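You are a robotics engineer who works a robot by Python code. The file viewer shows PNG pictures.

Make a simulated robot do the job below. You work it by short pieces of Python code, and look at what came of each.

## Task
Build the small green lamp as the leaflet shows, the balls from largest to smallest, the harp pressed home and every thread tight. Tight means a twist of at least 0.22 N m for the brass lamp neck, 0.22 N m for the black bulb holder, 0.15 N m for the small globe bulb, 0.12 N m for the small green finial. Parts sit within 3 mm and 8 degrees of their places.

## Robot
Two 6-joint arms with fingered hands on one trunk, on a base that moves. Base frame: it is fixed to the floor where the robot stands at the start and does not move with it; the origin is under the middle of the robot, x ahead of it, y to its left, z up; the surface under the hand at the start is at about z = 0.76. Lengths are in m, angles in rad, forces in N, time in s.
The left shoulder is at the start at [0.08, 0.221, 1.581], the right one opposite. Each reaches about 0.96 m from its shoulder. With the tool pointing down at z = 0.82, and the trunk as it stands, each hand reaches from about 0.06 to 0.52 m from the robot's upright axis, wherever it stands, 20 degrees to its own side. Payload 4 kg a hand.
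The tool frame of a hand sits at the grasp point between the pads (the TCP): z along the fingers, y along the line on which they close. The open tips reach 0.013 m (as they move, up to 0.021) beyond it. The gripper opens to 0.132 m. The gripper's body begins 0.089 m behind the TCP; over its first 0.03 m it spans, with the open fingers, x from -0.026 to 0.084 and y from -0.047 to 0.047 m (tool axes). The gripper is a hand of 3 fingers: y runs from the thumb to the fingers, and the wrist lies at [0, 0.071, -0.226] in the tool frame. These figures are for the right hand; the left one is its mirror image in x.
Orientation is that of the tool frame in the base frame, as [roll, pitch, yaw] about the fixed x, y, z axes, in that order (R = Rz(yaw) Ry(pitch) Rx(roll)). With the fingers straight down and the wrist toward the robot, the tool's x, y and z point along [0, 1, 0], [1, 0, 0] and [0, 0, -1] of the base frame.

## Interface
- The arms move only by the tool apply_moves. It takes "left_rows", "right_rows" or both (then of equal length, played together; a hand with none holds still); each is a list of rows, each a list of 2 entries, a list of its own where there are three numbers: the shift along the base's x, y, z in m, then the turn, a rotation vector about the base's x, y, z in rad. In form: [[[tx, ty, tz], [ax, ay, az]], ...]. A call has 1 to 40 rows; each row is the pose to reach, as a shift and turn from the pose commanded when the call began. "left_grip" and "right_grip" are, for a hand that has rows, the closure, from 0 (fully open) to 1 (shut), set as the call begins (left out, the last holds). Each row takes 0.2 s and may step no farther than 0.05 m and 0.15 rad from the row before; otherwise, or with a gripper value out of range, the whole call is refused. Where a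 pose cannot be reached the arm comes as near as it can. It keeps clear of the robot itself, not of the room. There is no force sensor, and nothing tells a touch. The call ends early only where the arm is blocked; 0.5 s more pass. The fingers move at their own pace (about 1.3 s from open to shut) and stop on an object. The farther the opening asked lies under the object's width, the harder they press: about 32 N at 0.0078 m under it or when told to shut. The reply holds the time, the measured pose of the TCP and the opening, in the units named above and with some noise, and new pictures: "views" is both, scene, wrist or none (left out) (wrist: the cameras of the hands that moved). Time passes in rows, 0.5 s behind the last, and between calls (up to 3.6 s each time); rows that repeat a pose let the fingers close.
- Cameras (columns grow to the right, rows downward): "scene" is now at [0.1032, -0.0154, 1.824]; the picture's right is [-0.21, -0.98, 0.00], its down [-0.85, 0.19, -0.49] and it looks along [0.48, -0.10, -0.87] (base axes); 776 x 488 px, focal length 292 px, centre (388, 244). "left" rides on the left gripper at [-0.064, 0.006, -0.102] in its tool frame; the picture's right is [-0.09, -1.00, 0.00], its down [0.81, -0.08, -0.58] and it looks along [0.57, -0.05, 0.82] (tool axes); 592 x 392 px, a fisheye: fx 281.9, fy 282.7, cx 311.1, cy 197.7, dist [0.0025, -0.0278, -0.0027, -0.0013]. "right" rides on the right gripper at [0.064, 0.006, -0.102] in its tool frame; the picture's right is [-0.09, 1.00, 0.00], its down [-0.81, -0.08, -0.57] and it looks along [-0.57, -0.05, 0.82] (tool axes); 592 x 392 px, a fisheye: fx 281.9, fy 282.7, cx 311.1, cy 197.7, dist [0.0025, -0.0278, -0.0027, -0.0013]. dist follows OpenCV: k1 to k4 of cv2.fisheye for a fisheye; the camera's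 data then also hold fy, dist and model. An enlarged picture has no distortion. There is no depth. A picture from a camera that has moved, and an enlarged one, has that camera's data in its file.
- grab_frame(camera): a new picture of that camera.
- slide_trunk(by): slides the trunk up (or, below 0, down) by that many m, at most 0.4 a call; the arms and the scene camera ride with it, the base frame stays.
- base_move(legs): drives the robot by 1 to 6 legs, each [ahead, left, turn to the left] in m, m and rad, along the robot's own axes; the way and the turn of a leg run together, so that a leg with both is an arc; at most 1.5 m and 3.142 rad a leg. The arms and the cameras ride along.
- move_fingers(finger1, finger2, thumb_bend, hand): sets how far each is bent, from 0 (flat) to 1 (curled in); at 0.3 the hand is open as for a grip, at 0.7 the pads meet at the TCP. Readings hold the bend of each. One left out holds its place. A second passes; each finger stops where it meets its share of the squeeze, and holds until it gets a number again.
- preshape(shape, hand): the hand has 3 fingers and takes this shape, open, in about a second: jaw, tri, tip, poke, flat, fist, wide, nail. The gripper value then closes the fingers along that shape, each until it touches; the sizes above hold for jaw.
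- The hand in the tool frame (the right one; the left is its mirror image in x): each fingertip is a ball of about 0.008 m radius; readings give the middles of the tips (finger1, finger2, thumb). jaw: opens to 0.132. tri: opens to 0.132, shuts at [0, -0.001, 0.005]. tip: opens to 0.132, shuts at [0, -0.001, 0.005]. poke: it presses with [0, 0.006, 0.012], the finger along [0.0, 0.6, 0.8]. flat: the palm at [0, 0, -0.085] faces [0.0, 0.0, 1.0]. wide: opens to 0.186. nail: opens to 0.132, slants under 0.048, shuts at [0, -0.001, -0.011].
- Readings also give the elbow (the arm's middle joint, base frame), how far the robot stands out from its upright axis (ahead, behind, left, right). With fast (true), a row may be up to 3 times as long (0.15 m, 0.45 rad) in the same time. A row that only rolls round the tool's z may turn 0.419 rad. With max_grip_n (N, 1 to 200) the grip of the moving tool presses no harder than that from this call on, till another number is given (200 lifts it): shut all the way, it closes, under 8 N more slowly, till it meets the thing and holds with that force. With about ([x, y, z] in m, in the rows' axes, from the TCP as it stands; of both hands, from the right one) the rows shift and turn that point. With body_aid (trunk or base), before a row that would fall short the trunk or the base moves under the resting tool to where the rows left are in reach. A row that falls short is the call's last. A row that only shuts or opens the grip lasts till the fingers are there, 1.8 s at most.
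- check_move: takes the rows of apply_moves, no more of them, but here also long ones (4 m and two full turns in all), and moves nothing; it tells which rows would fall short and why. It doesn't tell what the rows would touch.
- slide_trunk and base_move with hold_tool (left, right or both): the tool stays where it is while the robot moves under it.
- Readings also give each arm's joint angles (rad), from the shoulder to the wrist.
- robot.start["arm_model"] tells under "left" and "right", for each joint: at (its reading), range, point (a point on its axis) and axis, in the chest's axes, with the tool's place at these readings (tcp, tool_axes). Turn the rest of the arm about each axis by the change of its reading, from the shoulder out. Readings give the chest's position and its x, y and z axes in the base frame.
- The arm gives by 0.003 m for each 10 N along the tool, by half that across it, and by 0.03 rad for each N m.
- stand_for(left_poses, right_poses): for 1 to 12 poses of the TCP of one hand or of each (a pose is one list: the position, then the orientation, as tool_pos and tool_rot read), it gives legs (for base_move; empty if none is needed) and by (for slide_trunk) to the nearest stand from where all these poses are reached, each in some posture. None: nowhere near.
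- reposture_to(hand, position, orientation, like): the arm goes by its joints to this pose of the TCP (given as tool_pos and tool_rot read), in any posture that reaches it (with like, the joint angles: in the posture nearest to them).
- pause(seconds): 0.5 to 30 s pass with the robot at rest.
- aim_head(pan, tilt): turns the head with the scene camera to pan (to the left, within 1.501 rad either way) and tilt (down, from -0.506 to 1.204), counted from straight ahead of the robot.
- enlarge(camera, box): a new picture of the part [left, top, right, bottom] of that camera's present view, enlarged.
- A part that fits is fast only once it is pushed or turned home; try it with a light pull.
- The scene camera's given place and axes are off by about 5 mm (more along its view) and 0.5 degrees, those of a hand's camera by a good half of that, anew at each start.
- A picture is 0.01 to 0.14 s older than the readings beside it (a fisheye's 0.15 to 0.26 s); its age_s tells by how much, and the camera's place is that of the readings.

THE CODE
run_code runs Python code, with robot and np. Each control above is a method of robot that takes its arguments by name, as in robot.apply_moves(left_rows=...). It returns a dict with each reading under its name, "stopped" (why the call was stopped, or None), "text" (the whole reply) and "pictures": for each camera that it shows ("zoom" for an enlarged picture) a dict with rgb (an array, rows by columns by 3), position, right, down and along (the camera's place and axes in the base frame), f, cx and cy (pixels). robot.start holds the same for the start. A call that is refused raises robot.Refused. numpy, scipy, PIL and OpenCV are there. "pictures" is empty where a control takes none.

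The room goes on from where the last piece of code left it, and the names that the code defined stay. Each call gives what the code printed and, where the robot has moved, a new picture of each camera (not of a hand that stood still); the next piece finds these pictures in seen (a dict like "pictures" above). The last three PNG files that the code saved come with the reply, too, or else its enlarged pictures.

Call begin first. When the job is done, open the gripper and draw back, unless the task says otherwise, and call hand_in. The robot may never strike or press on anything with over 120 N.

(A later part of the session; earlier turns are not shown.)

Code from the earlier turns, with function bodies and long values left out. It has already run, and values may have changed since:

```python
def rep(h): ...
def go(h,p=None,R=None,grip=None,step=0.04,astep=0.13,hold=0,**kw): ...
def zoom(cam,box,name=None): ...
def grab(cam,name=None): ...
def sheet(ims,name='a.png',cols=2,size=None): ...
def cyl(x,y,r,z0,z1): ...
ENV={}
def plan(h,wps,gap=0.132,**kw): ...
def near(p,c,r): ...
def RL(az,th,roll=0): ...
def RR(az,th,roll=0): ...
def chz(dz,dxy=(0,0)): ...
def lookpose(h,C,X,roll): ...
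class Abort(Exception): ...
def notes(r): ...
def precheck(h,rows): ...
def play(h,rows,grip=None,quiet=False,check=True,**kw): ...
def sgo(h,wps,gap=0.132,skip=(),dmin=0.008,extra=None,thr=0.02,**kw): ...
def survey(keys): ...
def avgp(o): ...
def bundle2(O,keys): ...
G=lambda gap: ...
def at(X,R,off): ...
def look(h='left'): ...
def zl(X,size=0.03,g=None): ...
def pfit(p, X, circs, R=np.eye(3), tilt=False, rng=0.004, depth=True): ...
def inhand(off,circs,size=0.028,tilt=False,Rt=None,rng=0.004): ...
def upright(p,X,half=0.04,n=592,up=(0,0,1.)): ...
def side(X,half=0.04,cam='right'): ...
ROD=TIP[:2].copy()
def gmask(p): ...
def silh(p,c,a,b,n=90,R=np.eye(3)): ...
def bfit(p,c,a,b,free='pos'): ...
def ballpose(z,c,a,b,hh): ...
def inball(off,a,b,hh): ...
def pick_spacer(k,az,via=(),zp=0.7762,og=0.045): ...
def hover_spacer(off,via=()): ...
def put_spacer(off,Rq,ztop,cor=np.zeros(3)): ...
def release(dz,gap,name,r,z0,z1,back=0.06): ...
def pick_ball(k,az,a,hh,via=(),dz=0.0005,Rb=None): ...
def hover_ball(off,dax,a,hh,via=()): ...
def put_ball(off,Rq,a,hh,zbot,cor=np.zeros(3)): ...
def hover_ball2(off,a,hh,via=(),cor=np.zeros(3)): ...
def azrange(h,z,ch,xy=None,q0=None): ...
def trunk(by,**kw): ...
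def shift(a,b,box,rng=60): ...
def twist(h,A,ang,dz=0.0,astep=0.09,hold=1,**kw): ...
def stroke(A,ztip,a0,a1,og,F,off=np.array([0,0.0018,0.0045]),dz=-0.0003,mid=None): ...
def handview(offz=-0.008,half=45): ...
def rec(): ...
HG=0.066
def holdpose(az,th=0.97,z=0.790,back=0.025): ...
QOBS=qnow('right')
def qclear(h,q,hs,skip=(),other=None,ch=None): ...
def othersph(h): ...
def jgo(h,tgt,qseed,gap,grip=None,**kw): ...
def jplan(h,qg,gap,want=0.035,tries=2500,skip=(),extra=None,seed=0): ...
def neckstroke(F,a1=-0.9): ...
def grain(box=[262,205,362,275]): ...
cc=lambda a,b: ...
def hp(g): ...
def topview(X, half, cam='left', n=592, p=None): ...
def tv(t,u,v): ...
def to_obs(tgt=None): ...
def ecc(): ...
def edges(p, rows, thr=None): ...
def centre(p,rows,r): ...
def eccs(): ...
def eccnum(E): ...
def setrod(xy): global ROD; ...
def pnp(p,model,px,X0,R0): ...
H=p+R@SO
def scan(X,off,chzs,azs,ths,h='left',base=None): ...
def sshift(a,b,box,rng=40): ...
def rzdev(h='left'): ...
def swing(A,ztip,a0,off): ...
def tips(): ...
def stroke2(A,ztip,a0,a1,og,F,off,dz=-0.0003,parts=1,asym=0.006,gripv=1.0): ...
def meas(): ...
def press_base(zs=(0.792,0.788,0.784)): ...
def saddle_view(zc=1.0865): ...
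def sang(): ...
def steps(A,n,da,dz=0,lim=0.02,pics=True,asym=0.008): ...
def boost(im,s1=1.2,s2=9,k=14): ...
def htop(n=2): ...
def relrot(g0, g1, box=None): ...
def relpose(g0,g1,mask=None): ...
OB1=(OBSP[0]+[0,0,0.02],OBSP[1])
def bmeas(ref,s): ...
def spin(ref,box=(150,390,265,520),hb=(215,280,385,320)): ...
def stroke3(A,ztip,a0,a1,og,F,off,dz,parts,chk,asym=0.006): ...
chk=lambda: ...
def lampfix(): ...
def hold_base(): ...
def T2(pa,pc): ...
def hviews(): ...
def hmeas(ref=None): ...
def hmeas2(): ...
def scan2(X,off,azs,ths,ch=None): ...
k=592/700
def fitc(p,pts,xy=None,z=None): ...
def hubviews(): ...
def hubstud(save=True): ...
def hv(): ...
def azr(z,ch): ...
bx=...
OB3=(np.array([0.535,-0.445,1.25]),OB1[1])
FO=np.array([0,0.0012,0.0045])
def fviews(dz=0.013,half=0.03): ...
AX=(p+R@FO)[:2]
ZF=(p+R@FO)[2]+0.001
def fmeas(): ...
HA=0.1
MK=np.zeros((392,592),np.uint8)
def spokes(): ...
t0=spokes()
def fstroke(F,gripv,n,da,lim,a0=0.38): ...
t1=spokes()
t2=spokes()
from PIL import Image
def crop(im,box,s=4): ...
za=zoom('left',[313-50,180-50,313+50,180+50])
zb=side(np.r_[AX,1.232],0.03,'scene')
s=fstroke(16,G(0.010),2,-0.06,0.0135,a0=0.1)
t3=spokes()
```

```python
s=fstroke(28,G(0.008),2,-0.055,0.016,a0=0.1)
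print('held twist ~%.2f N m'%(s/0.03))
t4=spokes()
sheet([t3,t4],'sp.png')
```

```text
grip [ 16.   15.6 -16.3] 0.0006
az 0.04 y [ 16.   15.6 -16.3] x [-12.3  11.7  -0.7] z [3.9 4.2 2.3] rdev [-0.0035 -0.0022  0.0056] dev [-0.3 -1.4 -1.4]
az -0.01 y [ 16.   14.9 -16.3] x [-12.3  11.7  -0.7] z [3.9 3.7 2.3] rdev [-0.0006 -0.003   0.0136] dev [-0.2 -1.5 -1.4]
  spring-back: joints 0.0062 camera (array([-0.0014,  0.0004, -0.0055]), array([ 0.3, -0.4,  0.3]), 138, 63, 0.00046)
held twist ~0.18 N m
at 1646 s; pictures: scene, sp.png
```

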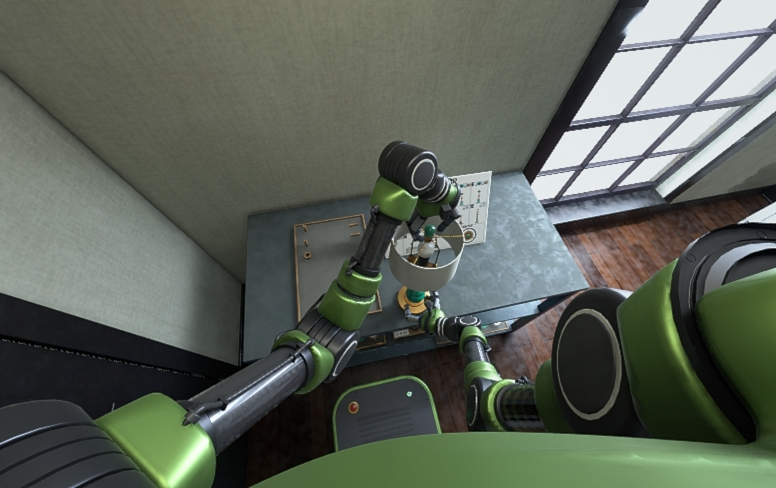

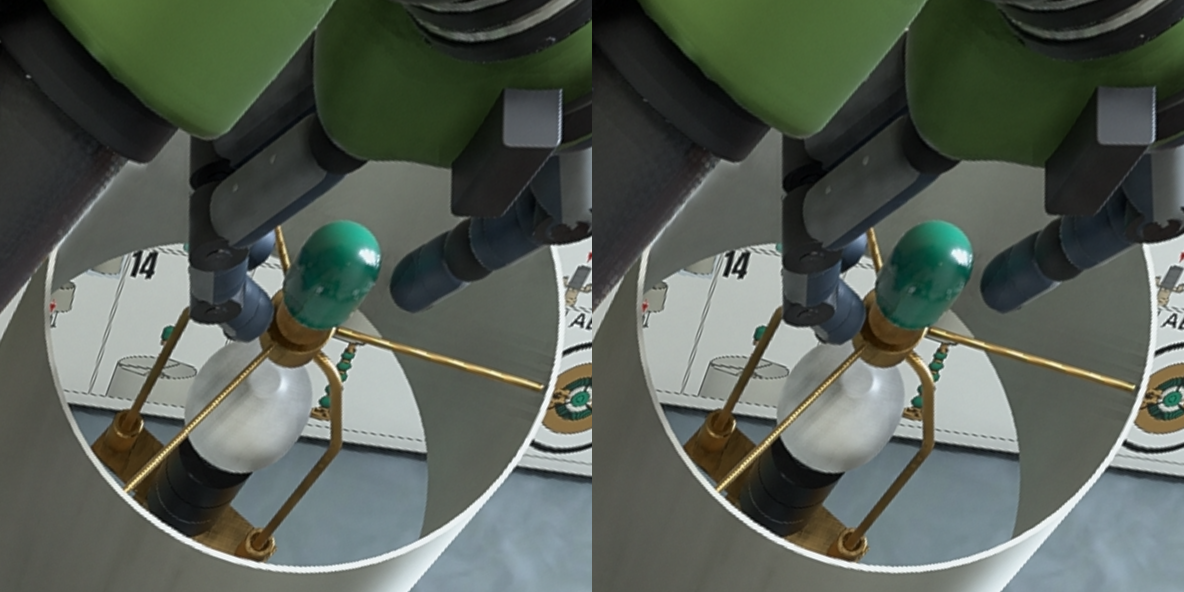

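```python
swing(AX,ZF-0.0027,0.15,FO)
gf=grab('left'); rf=rzdev()
go('left',grip=G(0.008),hold=4,max_grip_n=28,quiet=True,check=False); rb=rzdev(); print('grip',np.round(tips()[:,1]*1000,1),round(rf,4),round(rb,4))
for k in range(5):
    twist('left',AX,-0.05,quiet=True,hold=1); f=tips(); r=rzdev()
    print(k,'y',np.round(f[:,1]*1000,1),'x',np.round(f[:,0]*1000,1),'rz joints %.4f'%r)
    if abs(f[0,1]-f[1,1])>0.005 or r-rf>0.0105: break
g0=grab('left'); r0=rzdev()
go('left',grip=G(0.038),hold=3,quiet=True,check=False); g1=grab('left'); rp=relpose(g0,g1,MK); print('  spring-back: joints %.4f'%(r0-rzdev()),'camera',rp)
t5=spokes()
sheet([t4,t5],'sp.png')
```

```text
grip [ 15.9  16.1 -15.7] 0.0026 0.0026
0 y [ 15.9  14.8 -15.7] x [-12.2  11.8  -0.1] rz joints 0.0076
1 y [ 15.9  14.8 -15.7] x [-12.2  11.8  -0.1] rz joints 0.0066
2 y [ 15.9  14.8 -15.7] x [-12.2  11.8  -0.1] rz joints 0.0116
3 y [ 15.9  14.8 -15.7] x [-12.2  11.8  -0.1] rz joints 0.0094
4 y [ 15.9  14.8 -15.7] x [-12.2  11.8  -0.1] rz joints 0.0104
  spring-back: joints 0.0070 camera (array([-0.0002, -0.0003, -0.0082]), array([-0.8,  0.6,  0.6]), 116, 38, 0.00043)
at 1655 s; pictures: scene, left, sp.png
```

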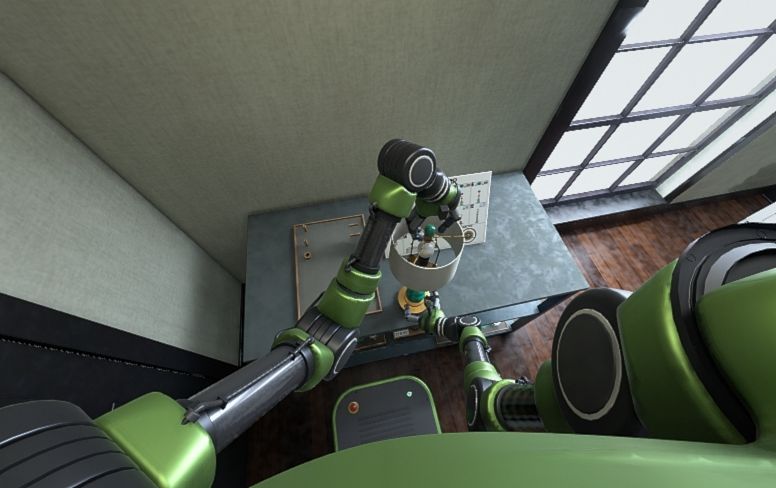

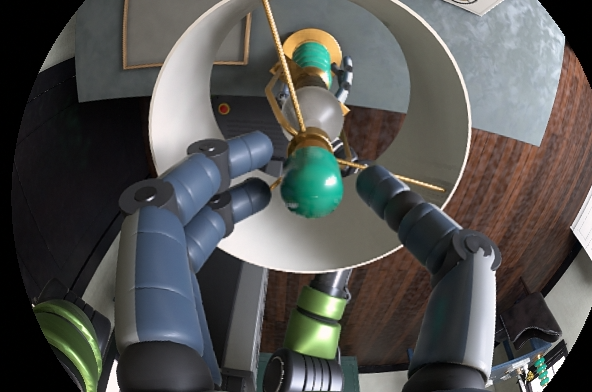

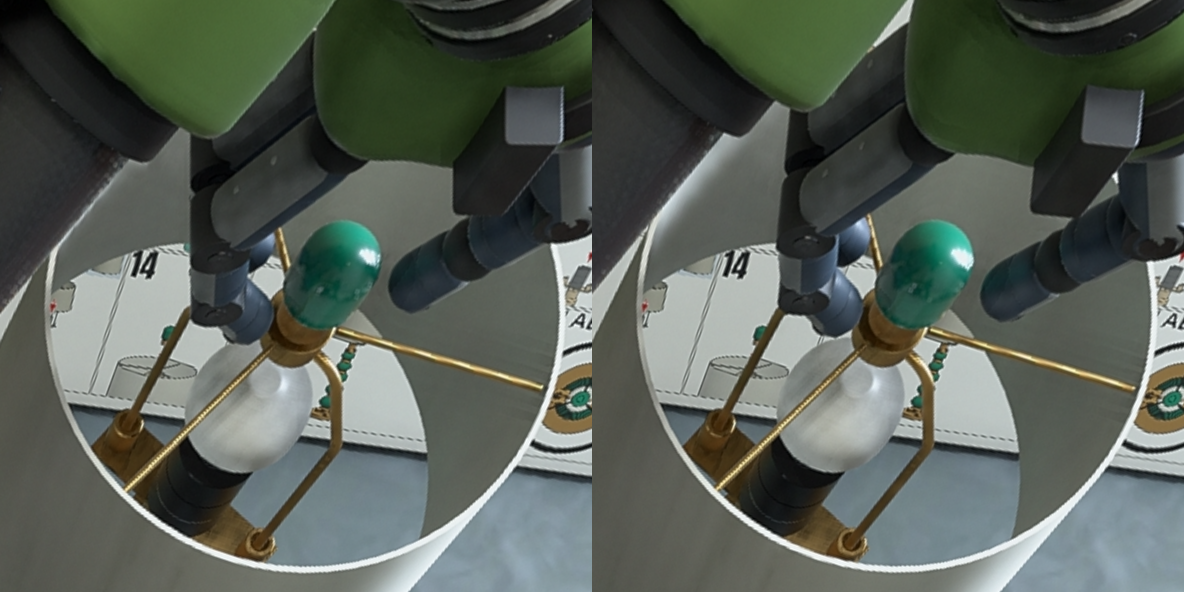

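```python
go('left',grip=G(0.05),max_grip_n=200,check=False,hold=2,quiet=True)
wps=[at(np.r_[AX,ZF+0.012],RL(0.05,0.05),FO), at(np.r_[AX,ZF+0.03],RL(0.1,0.18),FO), at(np.r_[AX,ZF+0.05],RL(0.1,0.3),FO)]
print(ZF,FO,[np.round(w[0],4) for w in wps])
c=plan('left',wps,0.05,skip=(),extra=None,thr=0.02); print(c)
print(list(ENV.keys()))
```

```text
1.238 [0.     0.0012 0.0045] [array([ 0.5518, -0.2414,  1.2545]), array([ 0.5513, -0.2415,  1.2724]), array([ 0.5508, -0.2415,  1.2923])]
end q [-0.89  0.49  0.    1.97  0.1  -1.71  2.61] margin 0.28 jump 0.08 close: {'shadeT': (0.0169, 'tip', 0)}
{'q': array([-0.89  ,  0.4886,  0.    ,  1.9702,  0.0962, -1.7147,  2.6078]), 'd': 0.0169, 'margin': np.float64(0.2784384577316281), 'jump': np.float64(0.07845214665292646), 'best': {'table': (0.4526, 'arm', 0), 'wall': (0.4801, 'cam', 0), 'rimN': (0.4618, 'arm', 0), 'rimF': (0.621, 'tip', 0), 'rimL': (0.4848, 'arm', 0), 'rimR': (0.4657, 'tip', 0), 'leaf': (0.3724, 'tip', 0), 'leaf2': (0.4322, 'tip', 0), 'lbase': (0.4519, 'tip', 0), 'bulb': (0.6034, 'tip', 0), 'bar1': (0.5901, 'tip', 0), 'bar2': (0.5556, 'tip', 0), 'floor': (0.4717, 'arm', 0), 'lstep': (0.4439, 'tip', 0), 'stA': (0.4243, 'tip', 0), 'stB': (0.3339, 'tip', 0), 'stC': (0.284, 'tip', 0), 'stD': (0.1941, 'tip', 0), 'stE': (0.1661, 'tip', 0), 'stF': (0.1548, 'tip', 0), 'stH': (0.1164, 'tip', 0), 'saddle': (0.1475, 'tip', 0), 'stI': (0.0632, 'tip', 0), 'post1': (0.6137, 'tip', 0), 'post2': (0.6514, 'tip', 0), 'harpL': (0.0598, 'tip', 0), 'harpM': (0.0291, 'tip', 0), 'stJ': (0.0323, 'tip', 0), 'stK': (0.0282, 'tip', 0), 'shadeT': (0.0169, 'tip', 0)}}
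['table', 'wall', 'rimN', 'rimF', 'rimL', 'rimR', 'leaf', 'leaf2', 'lbase', 'bulb', 'bar1', 'bar2', 'floor', 'lstep', 'stA', 'stB', 'stC', 'stD', 'stE', 'stF', 'stH', 'saddle', 'stI', 'post1', 'post2', 'harpL', 'harpM', 'stJ', 'stK', 'shadeT']
at 1656 s; pictures: scene, left
```

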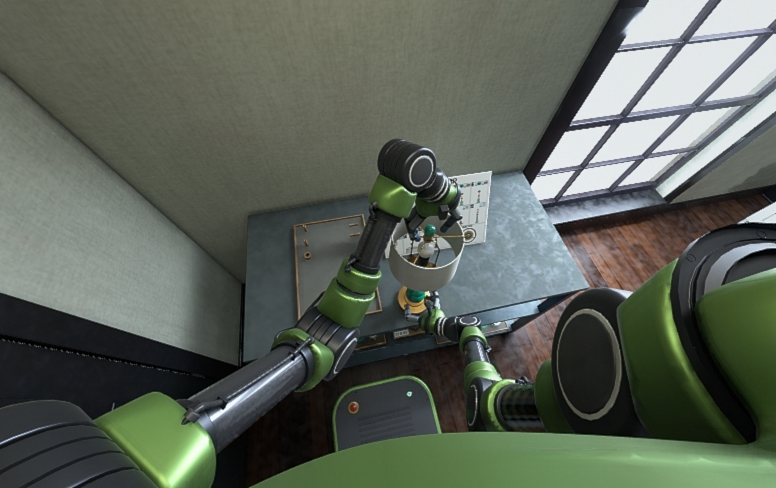

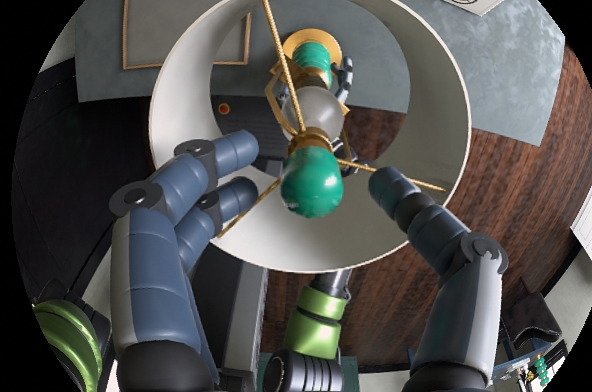

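```python
sgo('left',wps,gap=0.05,step=0.012,astep=0.08,quiet=True); rep('left')
ENV['finial']=cyl(*AX,0.013,1.21,1.258)
w2=[(np.array([0.57,-0.12,1.30]),RL(0.1,0.4)),(np.array([0.60,0.03,1.28]),RL(0.1,0.5))]
sgo('left',w2,gap=0.05,step=0.03,quiet=True,dmin=0.012); rep('left')
go('left',grip=0.0,hold=3,quiet=True,check=False); rep('left')
```

```text
end q [-0.89  0.49  0.    1.97  0.1  -1.71  2.61] margin 0.28 jump 0.08 close: {'shadeT': (0.0169, 'tip', 0)}
left pos [ 0.549  -0.2415  1.2935] dev(mm) [-1.8  0.   1.2] rdev [-0.005  0.003  0.003] gap 0.0494 q [-0.9   0.48  0.    1.99  0.09 -1.72  2.62] t 1657.4
end q [-0.31  0.07  0.    2.51  0.4  -1.8   2.16] margin 0.06 jump 0.04 close: {}
left pos [0.5985 0.0289 1.2802] dev(mm) [-1.5 -1.1  0.2] rdev [-0.008  0.001 -0.002] gap 0.0494 q [-0.32  0.07  0.    2.52  0.4  -1.81  2.17] t 1660.6
left pos [0.5989 0.0276 1.2817] dev(mm) [-1.1 -2.4  1.7] rdev [-0.008  0.001 -0.002] gap 0.1323 q [-0.32  0.07  0.    2.52  0.4  -1.81  2.17] t 1662.4
at 1662 s; pictures: scene, left
```

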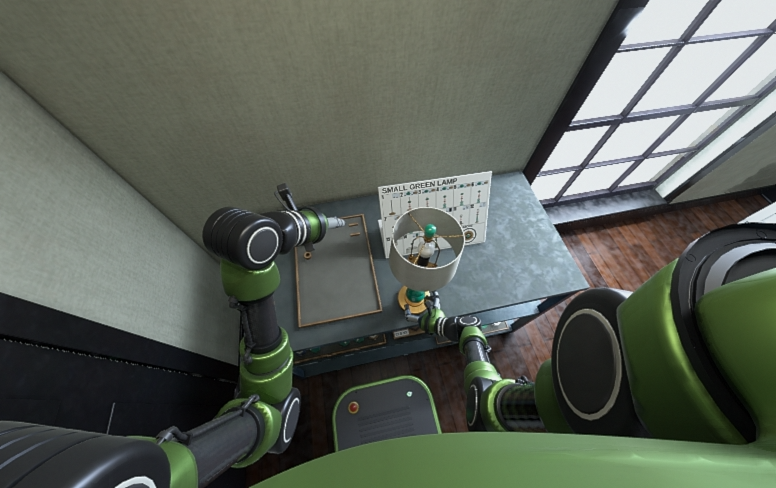

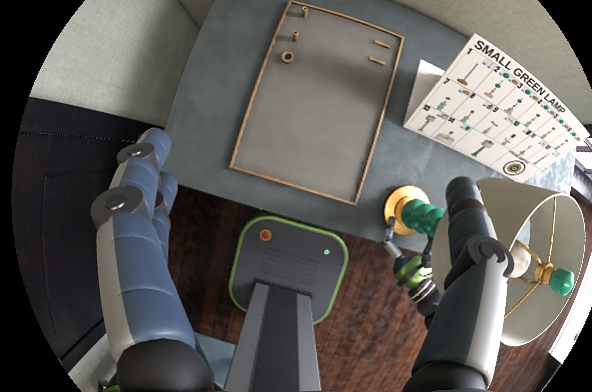

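```python
go('right',*holdpose(HA,z=0.803),step=0.005,quiet=True); rep('right')
sgo('right',[holdpose(HA,z=0.825,back=0.075)],gap=HG,skip=['stB'],dmin=0.004,step=0.02,quiet=True); rep('right')
print(OB1,OB3,QOBS)
```

```text
right pos [ 0.5264 -0.2447  0.8113] dev(mm) [-0.3 -1.   0.9] rdev [0.003 0.001 0.004] gap 0.0967 q [ 0.42 -0.2   0.    1.04  1.22 -1.15 -0.3 ] t 1664.4
end q [ 0.6  -0.33  0.    1.23  1.1  -1.29 -0.3 ] margin 0.72 jump 0.05 close: {'lbase': (0.0182, 'tip', 0), 'lstep': (0.0188, 'tip', 0)}
right pos [ 0.4782 -0.2488  0.8323] dev(mm) [ 1.3 -0.1 -0.1] rdev [0.001 0.    0.004] gap 0.0967 q [ 0.61 -0.34  0.    1.24  1.1  -1.3  -0.31] t 1665.5
(array([ 0.5417, -0.4163,  1.1217]), array([[ 0.6928, -0.5624,  0.4514],
       [-0.62  , -0.1451,  0.771 ],
       [-0.3681, -0.8141, -0.4492]])) (array([ 0.535, -0.445,  1.25 ]), array([[ 0.6928, -0.5624,  0.4514],
       [-0.62  , -0.1451,  0.771 ],
       [-0.3681, -0.8141, -0.4492]])) [ 0.853 -0.049  0.     1.571  1.744 -1.733  1.932]
at 1666 s; pictures: scene, right
```

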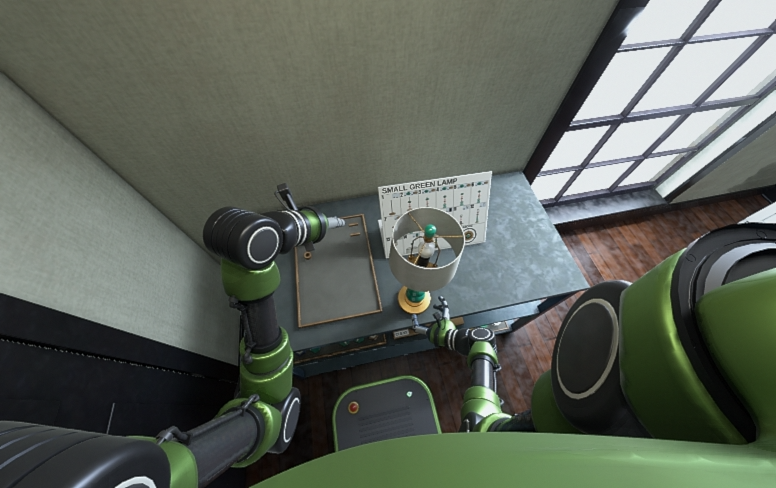

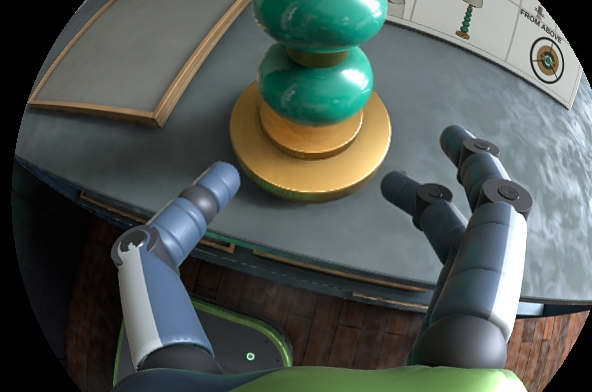

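```python
go('right',grip=G(HG),quiet=True,max_grip_n=200,check=False)
shT=ENV['shadeT']; ENV['shadeT']=cyl(*ROD,0.125,1.06,1.27)
OB4=(np.array([0.535,-0.47,1.06]),OB1[1])
jgo('right',OB4,QOBS,0.1,want=0.03); rep('right')
ENV['shadeT']=shT
go('right',grip=0.0,hold=2,quiet=True,check=False); rep('right')
```

```text
end clearances 0.029 0.084
path [[ 0.93 -0.28  0.    1.28  1.28 -1.4   0.91]
 [ 1.    0.3   0.    0.99  1.67 -1.91  1.73]]
right pos [ 0.5354 -0.4699  1.061 ] dev(mm) [0.4 0.1 1. ] rdev [ 0.001  0.004 -0.002] gap 0.0658 q [ 1.01  0.28  0.    1.03  1.67 -1.91  1.75] t 1671.7
right pos [ 0.5354 -0.4699  1.061 ] dev(mm) [0.4 0.1 1. ] rdev [ 0.001  0.004 -0.002] gap 0.0658 q [ 1.01  0.28  0.    1.03  1.67 -1.91  1.75] t 1671.7
right pos [ 0.5353 -0.4698  1.0609] dev(mm) [0.3 0.2 0.9] rdev [0.005 0.004 0.002] gap 0.1313 q [ 1.01  0.28  0.    1.03  1.67 -1.91  1.75] t 1673.1
at 1673 s; pictures: scene, right
```

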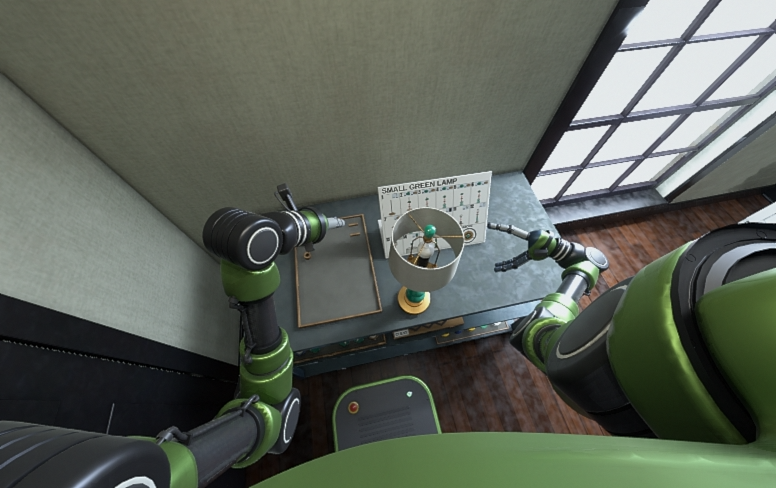

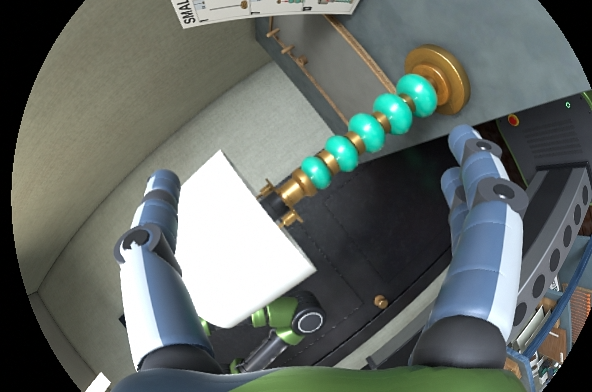

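```python
a=side(np.r_[AX,0.93],0.18,'right')
b=side(np.r_[AX,1.06],0.055,'right')
c=zoom('scene',[372,165,502,265])
d=spokes()
sheet([a,b,c,d],'final1.png',2,700)
```

```text
at 1673 s; pictures: final1.png
```

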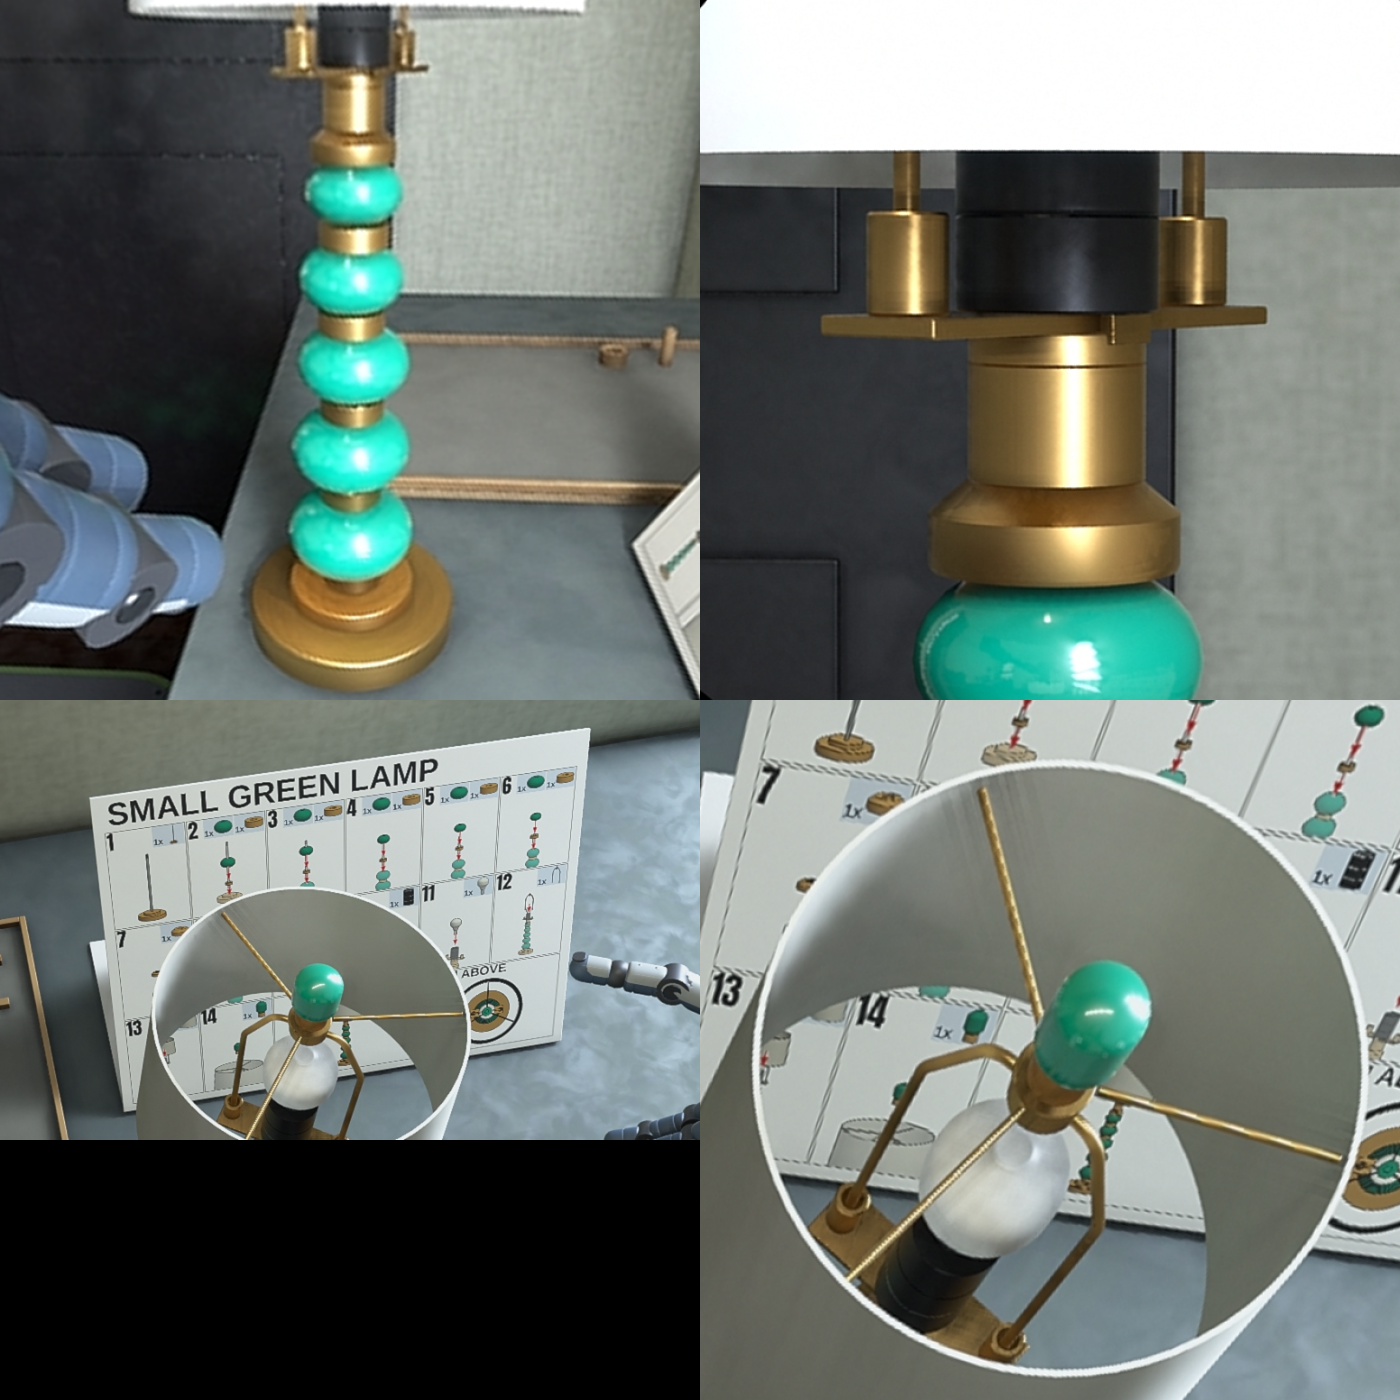

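```python
sgo('right',[(np.array([0.535,-0.47,1.25]),OB1[1])],gap=0.132,dmin=0.03,step=0.03,quiet=True); rep('right')
a=side(np.r_[AX,1.225],0.035,'right')
b=side(np.r_[AX,1.17],0.125,'right')
sheet([a,b],'final2.png',2,700)
```

```text
end q [ 1.    0.25  0.    1.64  1.84 -1.8   2.33] margin 0.1 jump 0.06 close: {}
right pos [ 0.5369 -0.4688  1.2507] dev(mm) [1.9 1.2 0.7] rdev [-0.001 -0.    -0.001] gap 0.1313 q [ 1.01  0.24  0.    1.65  1.85 -1.8   2.34] t 1675.1
at 1675 s; pictures: scene, right, final2.png
```

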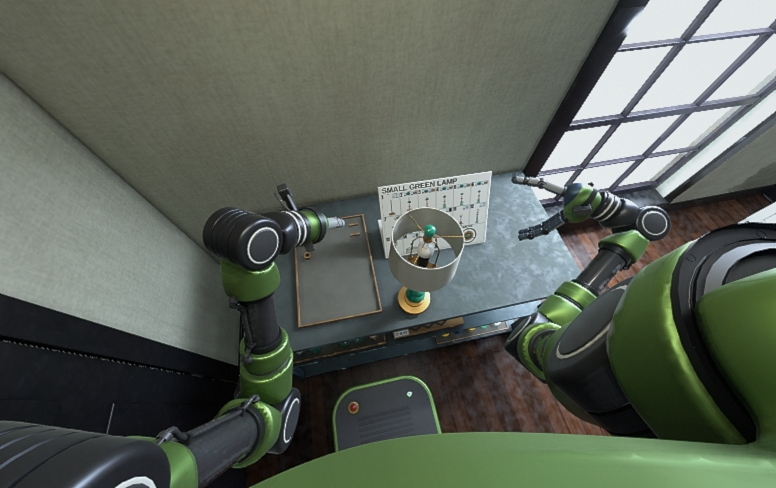

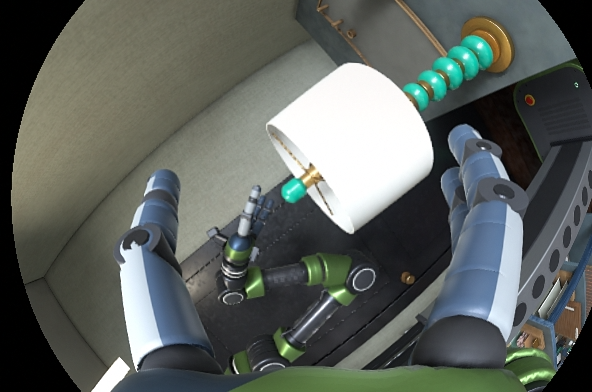

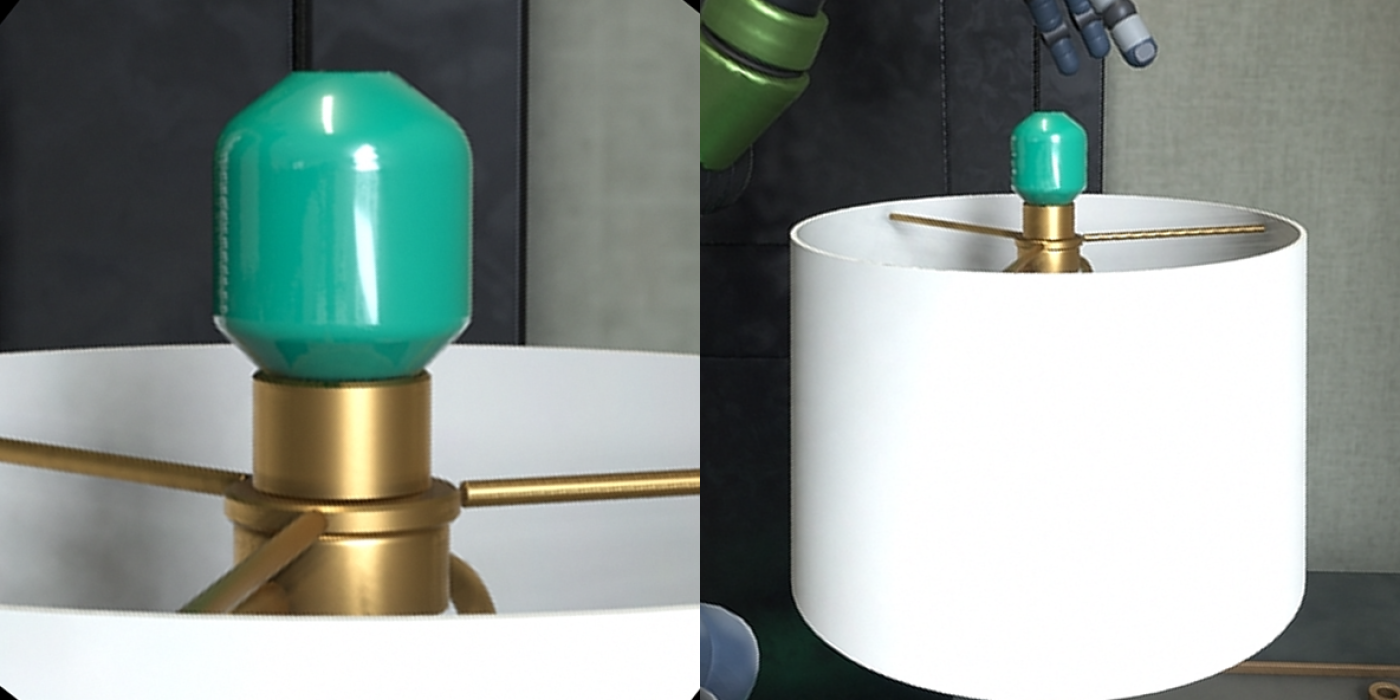

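Request:
hand_in()

```text
Handed in.
```

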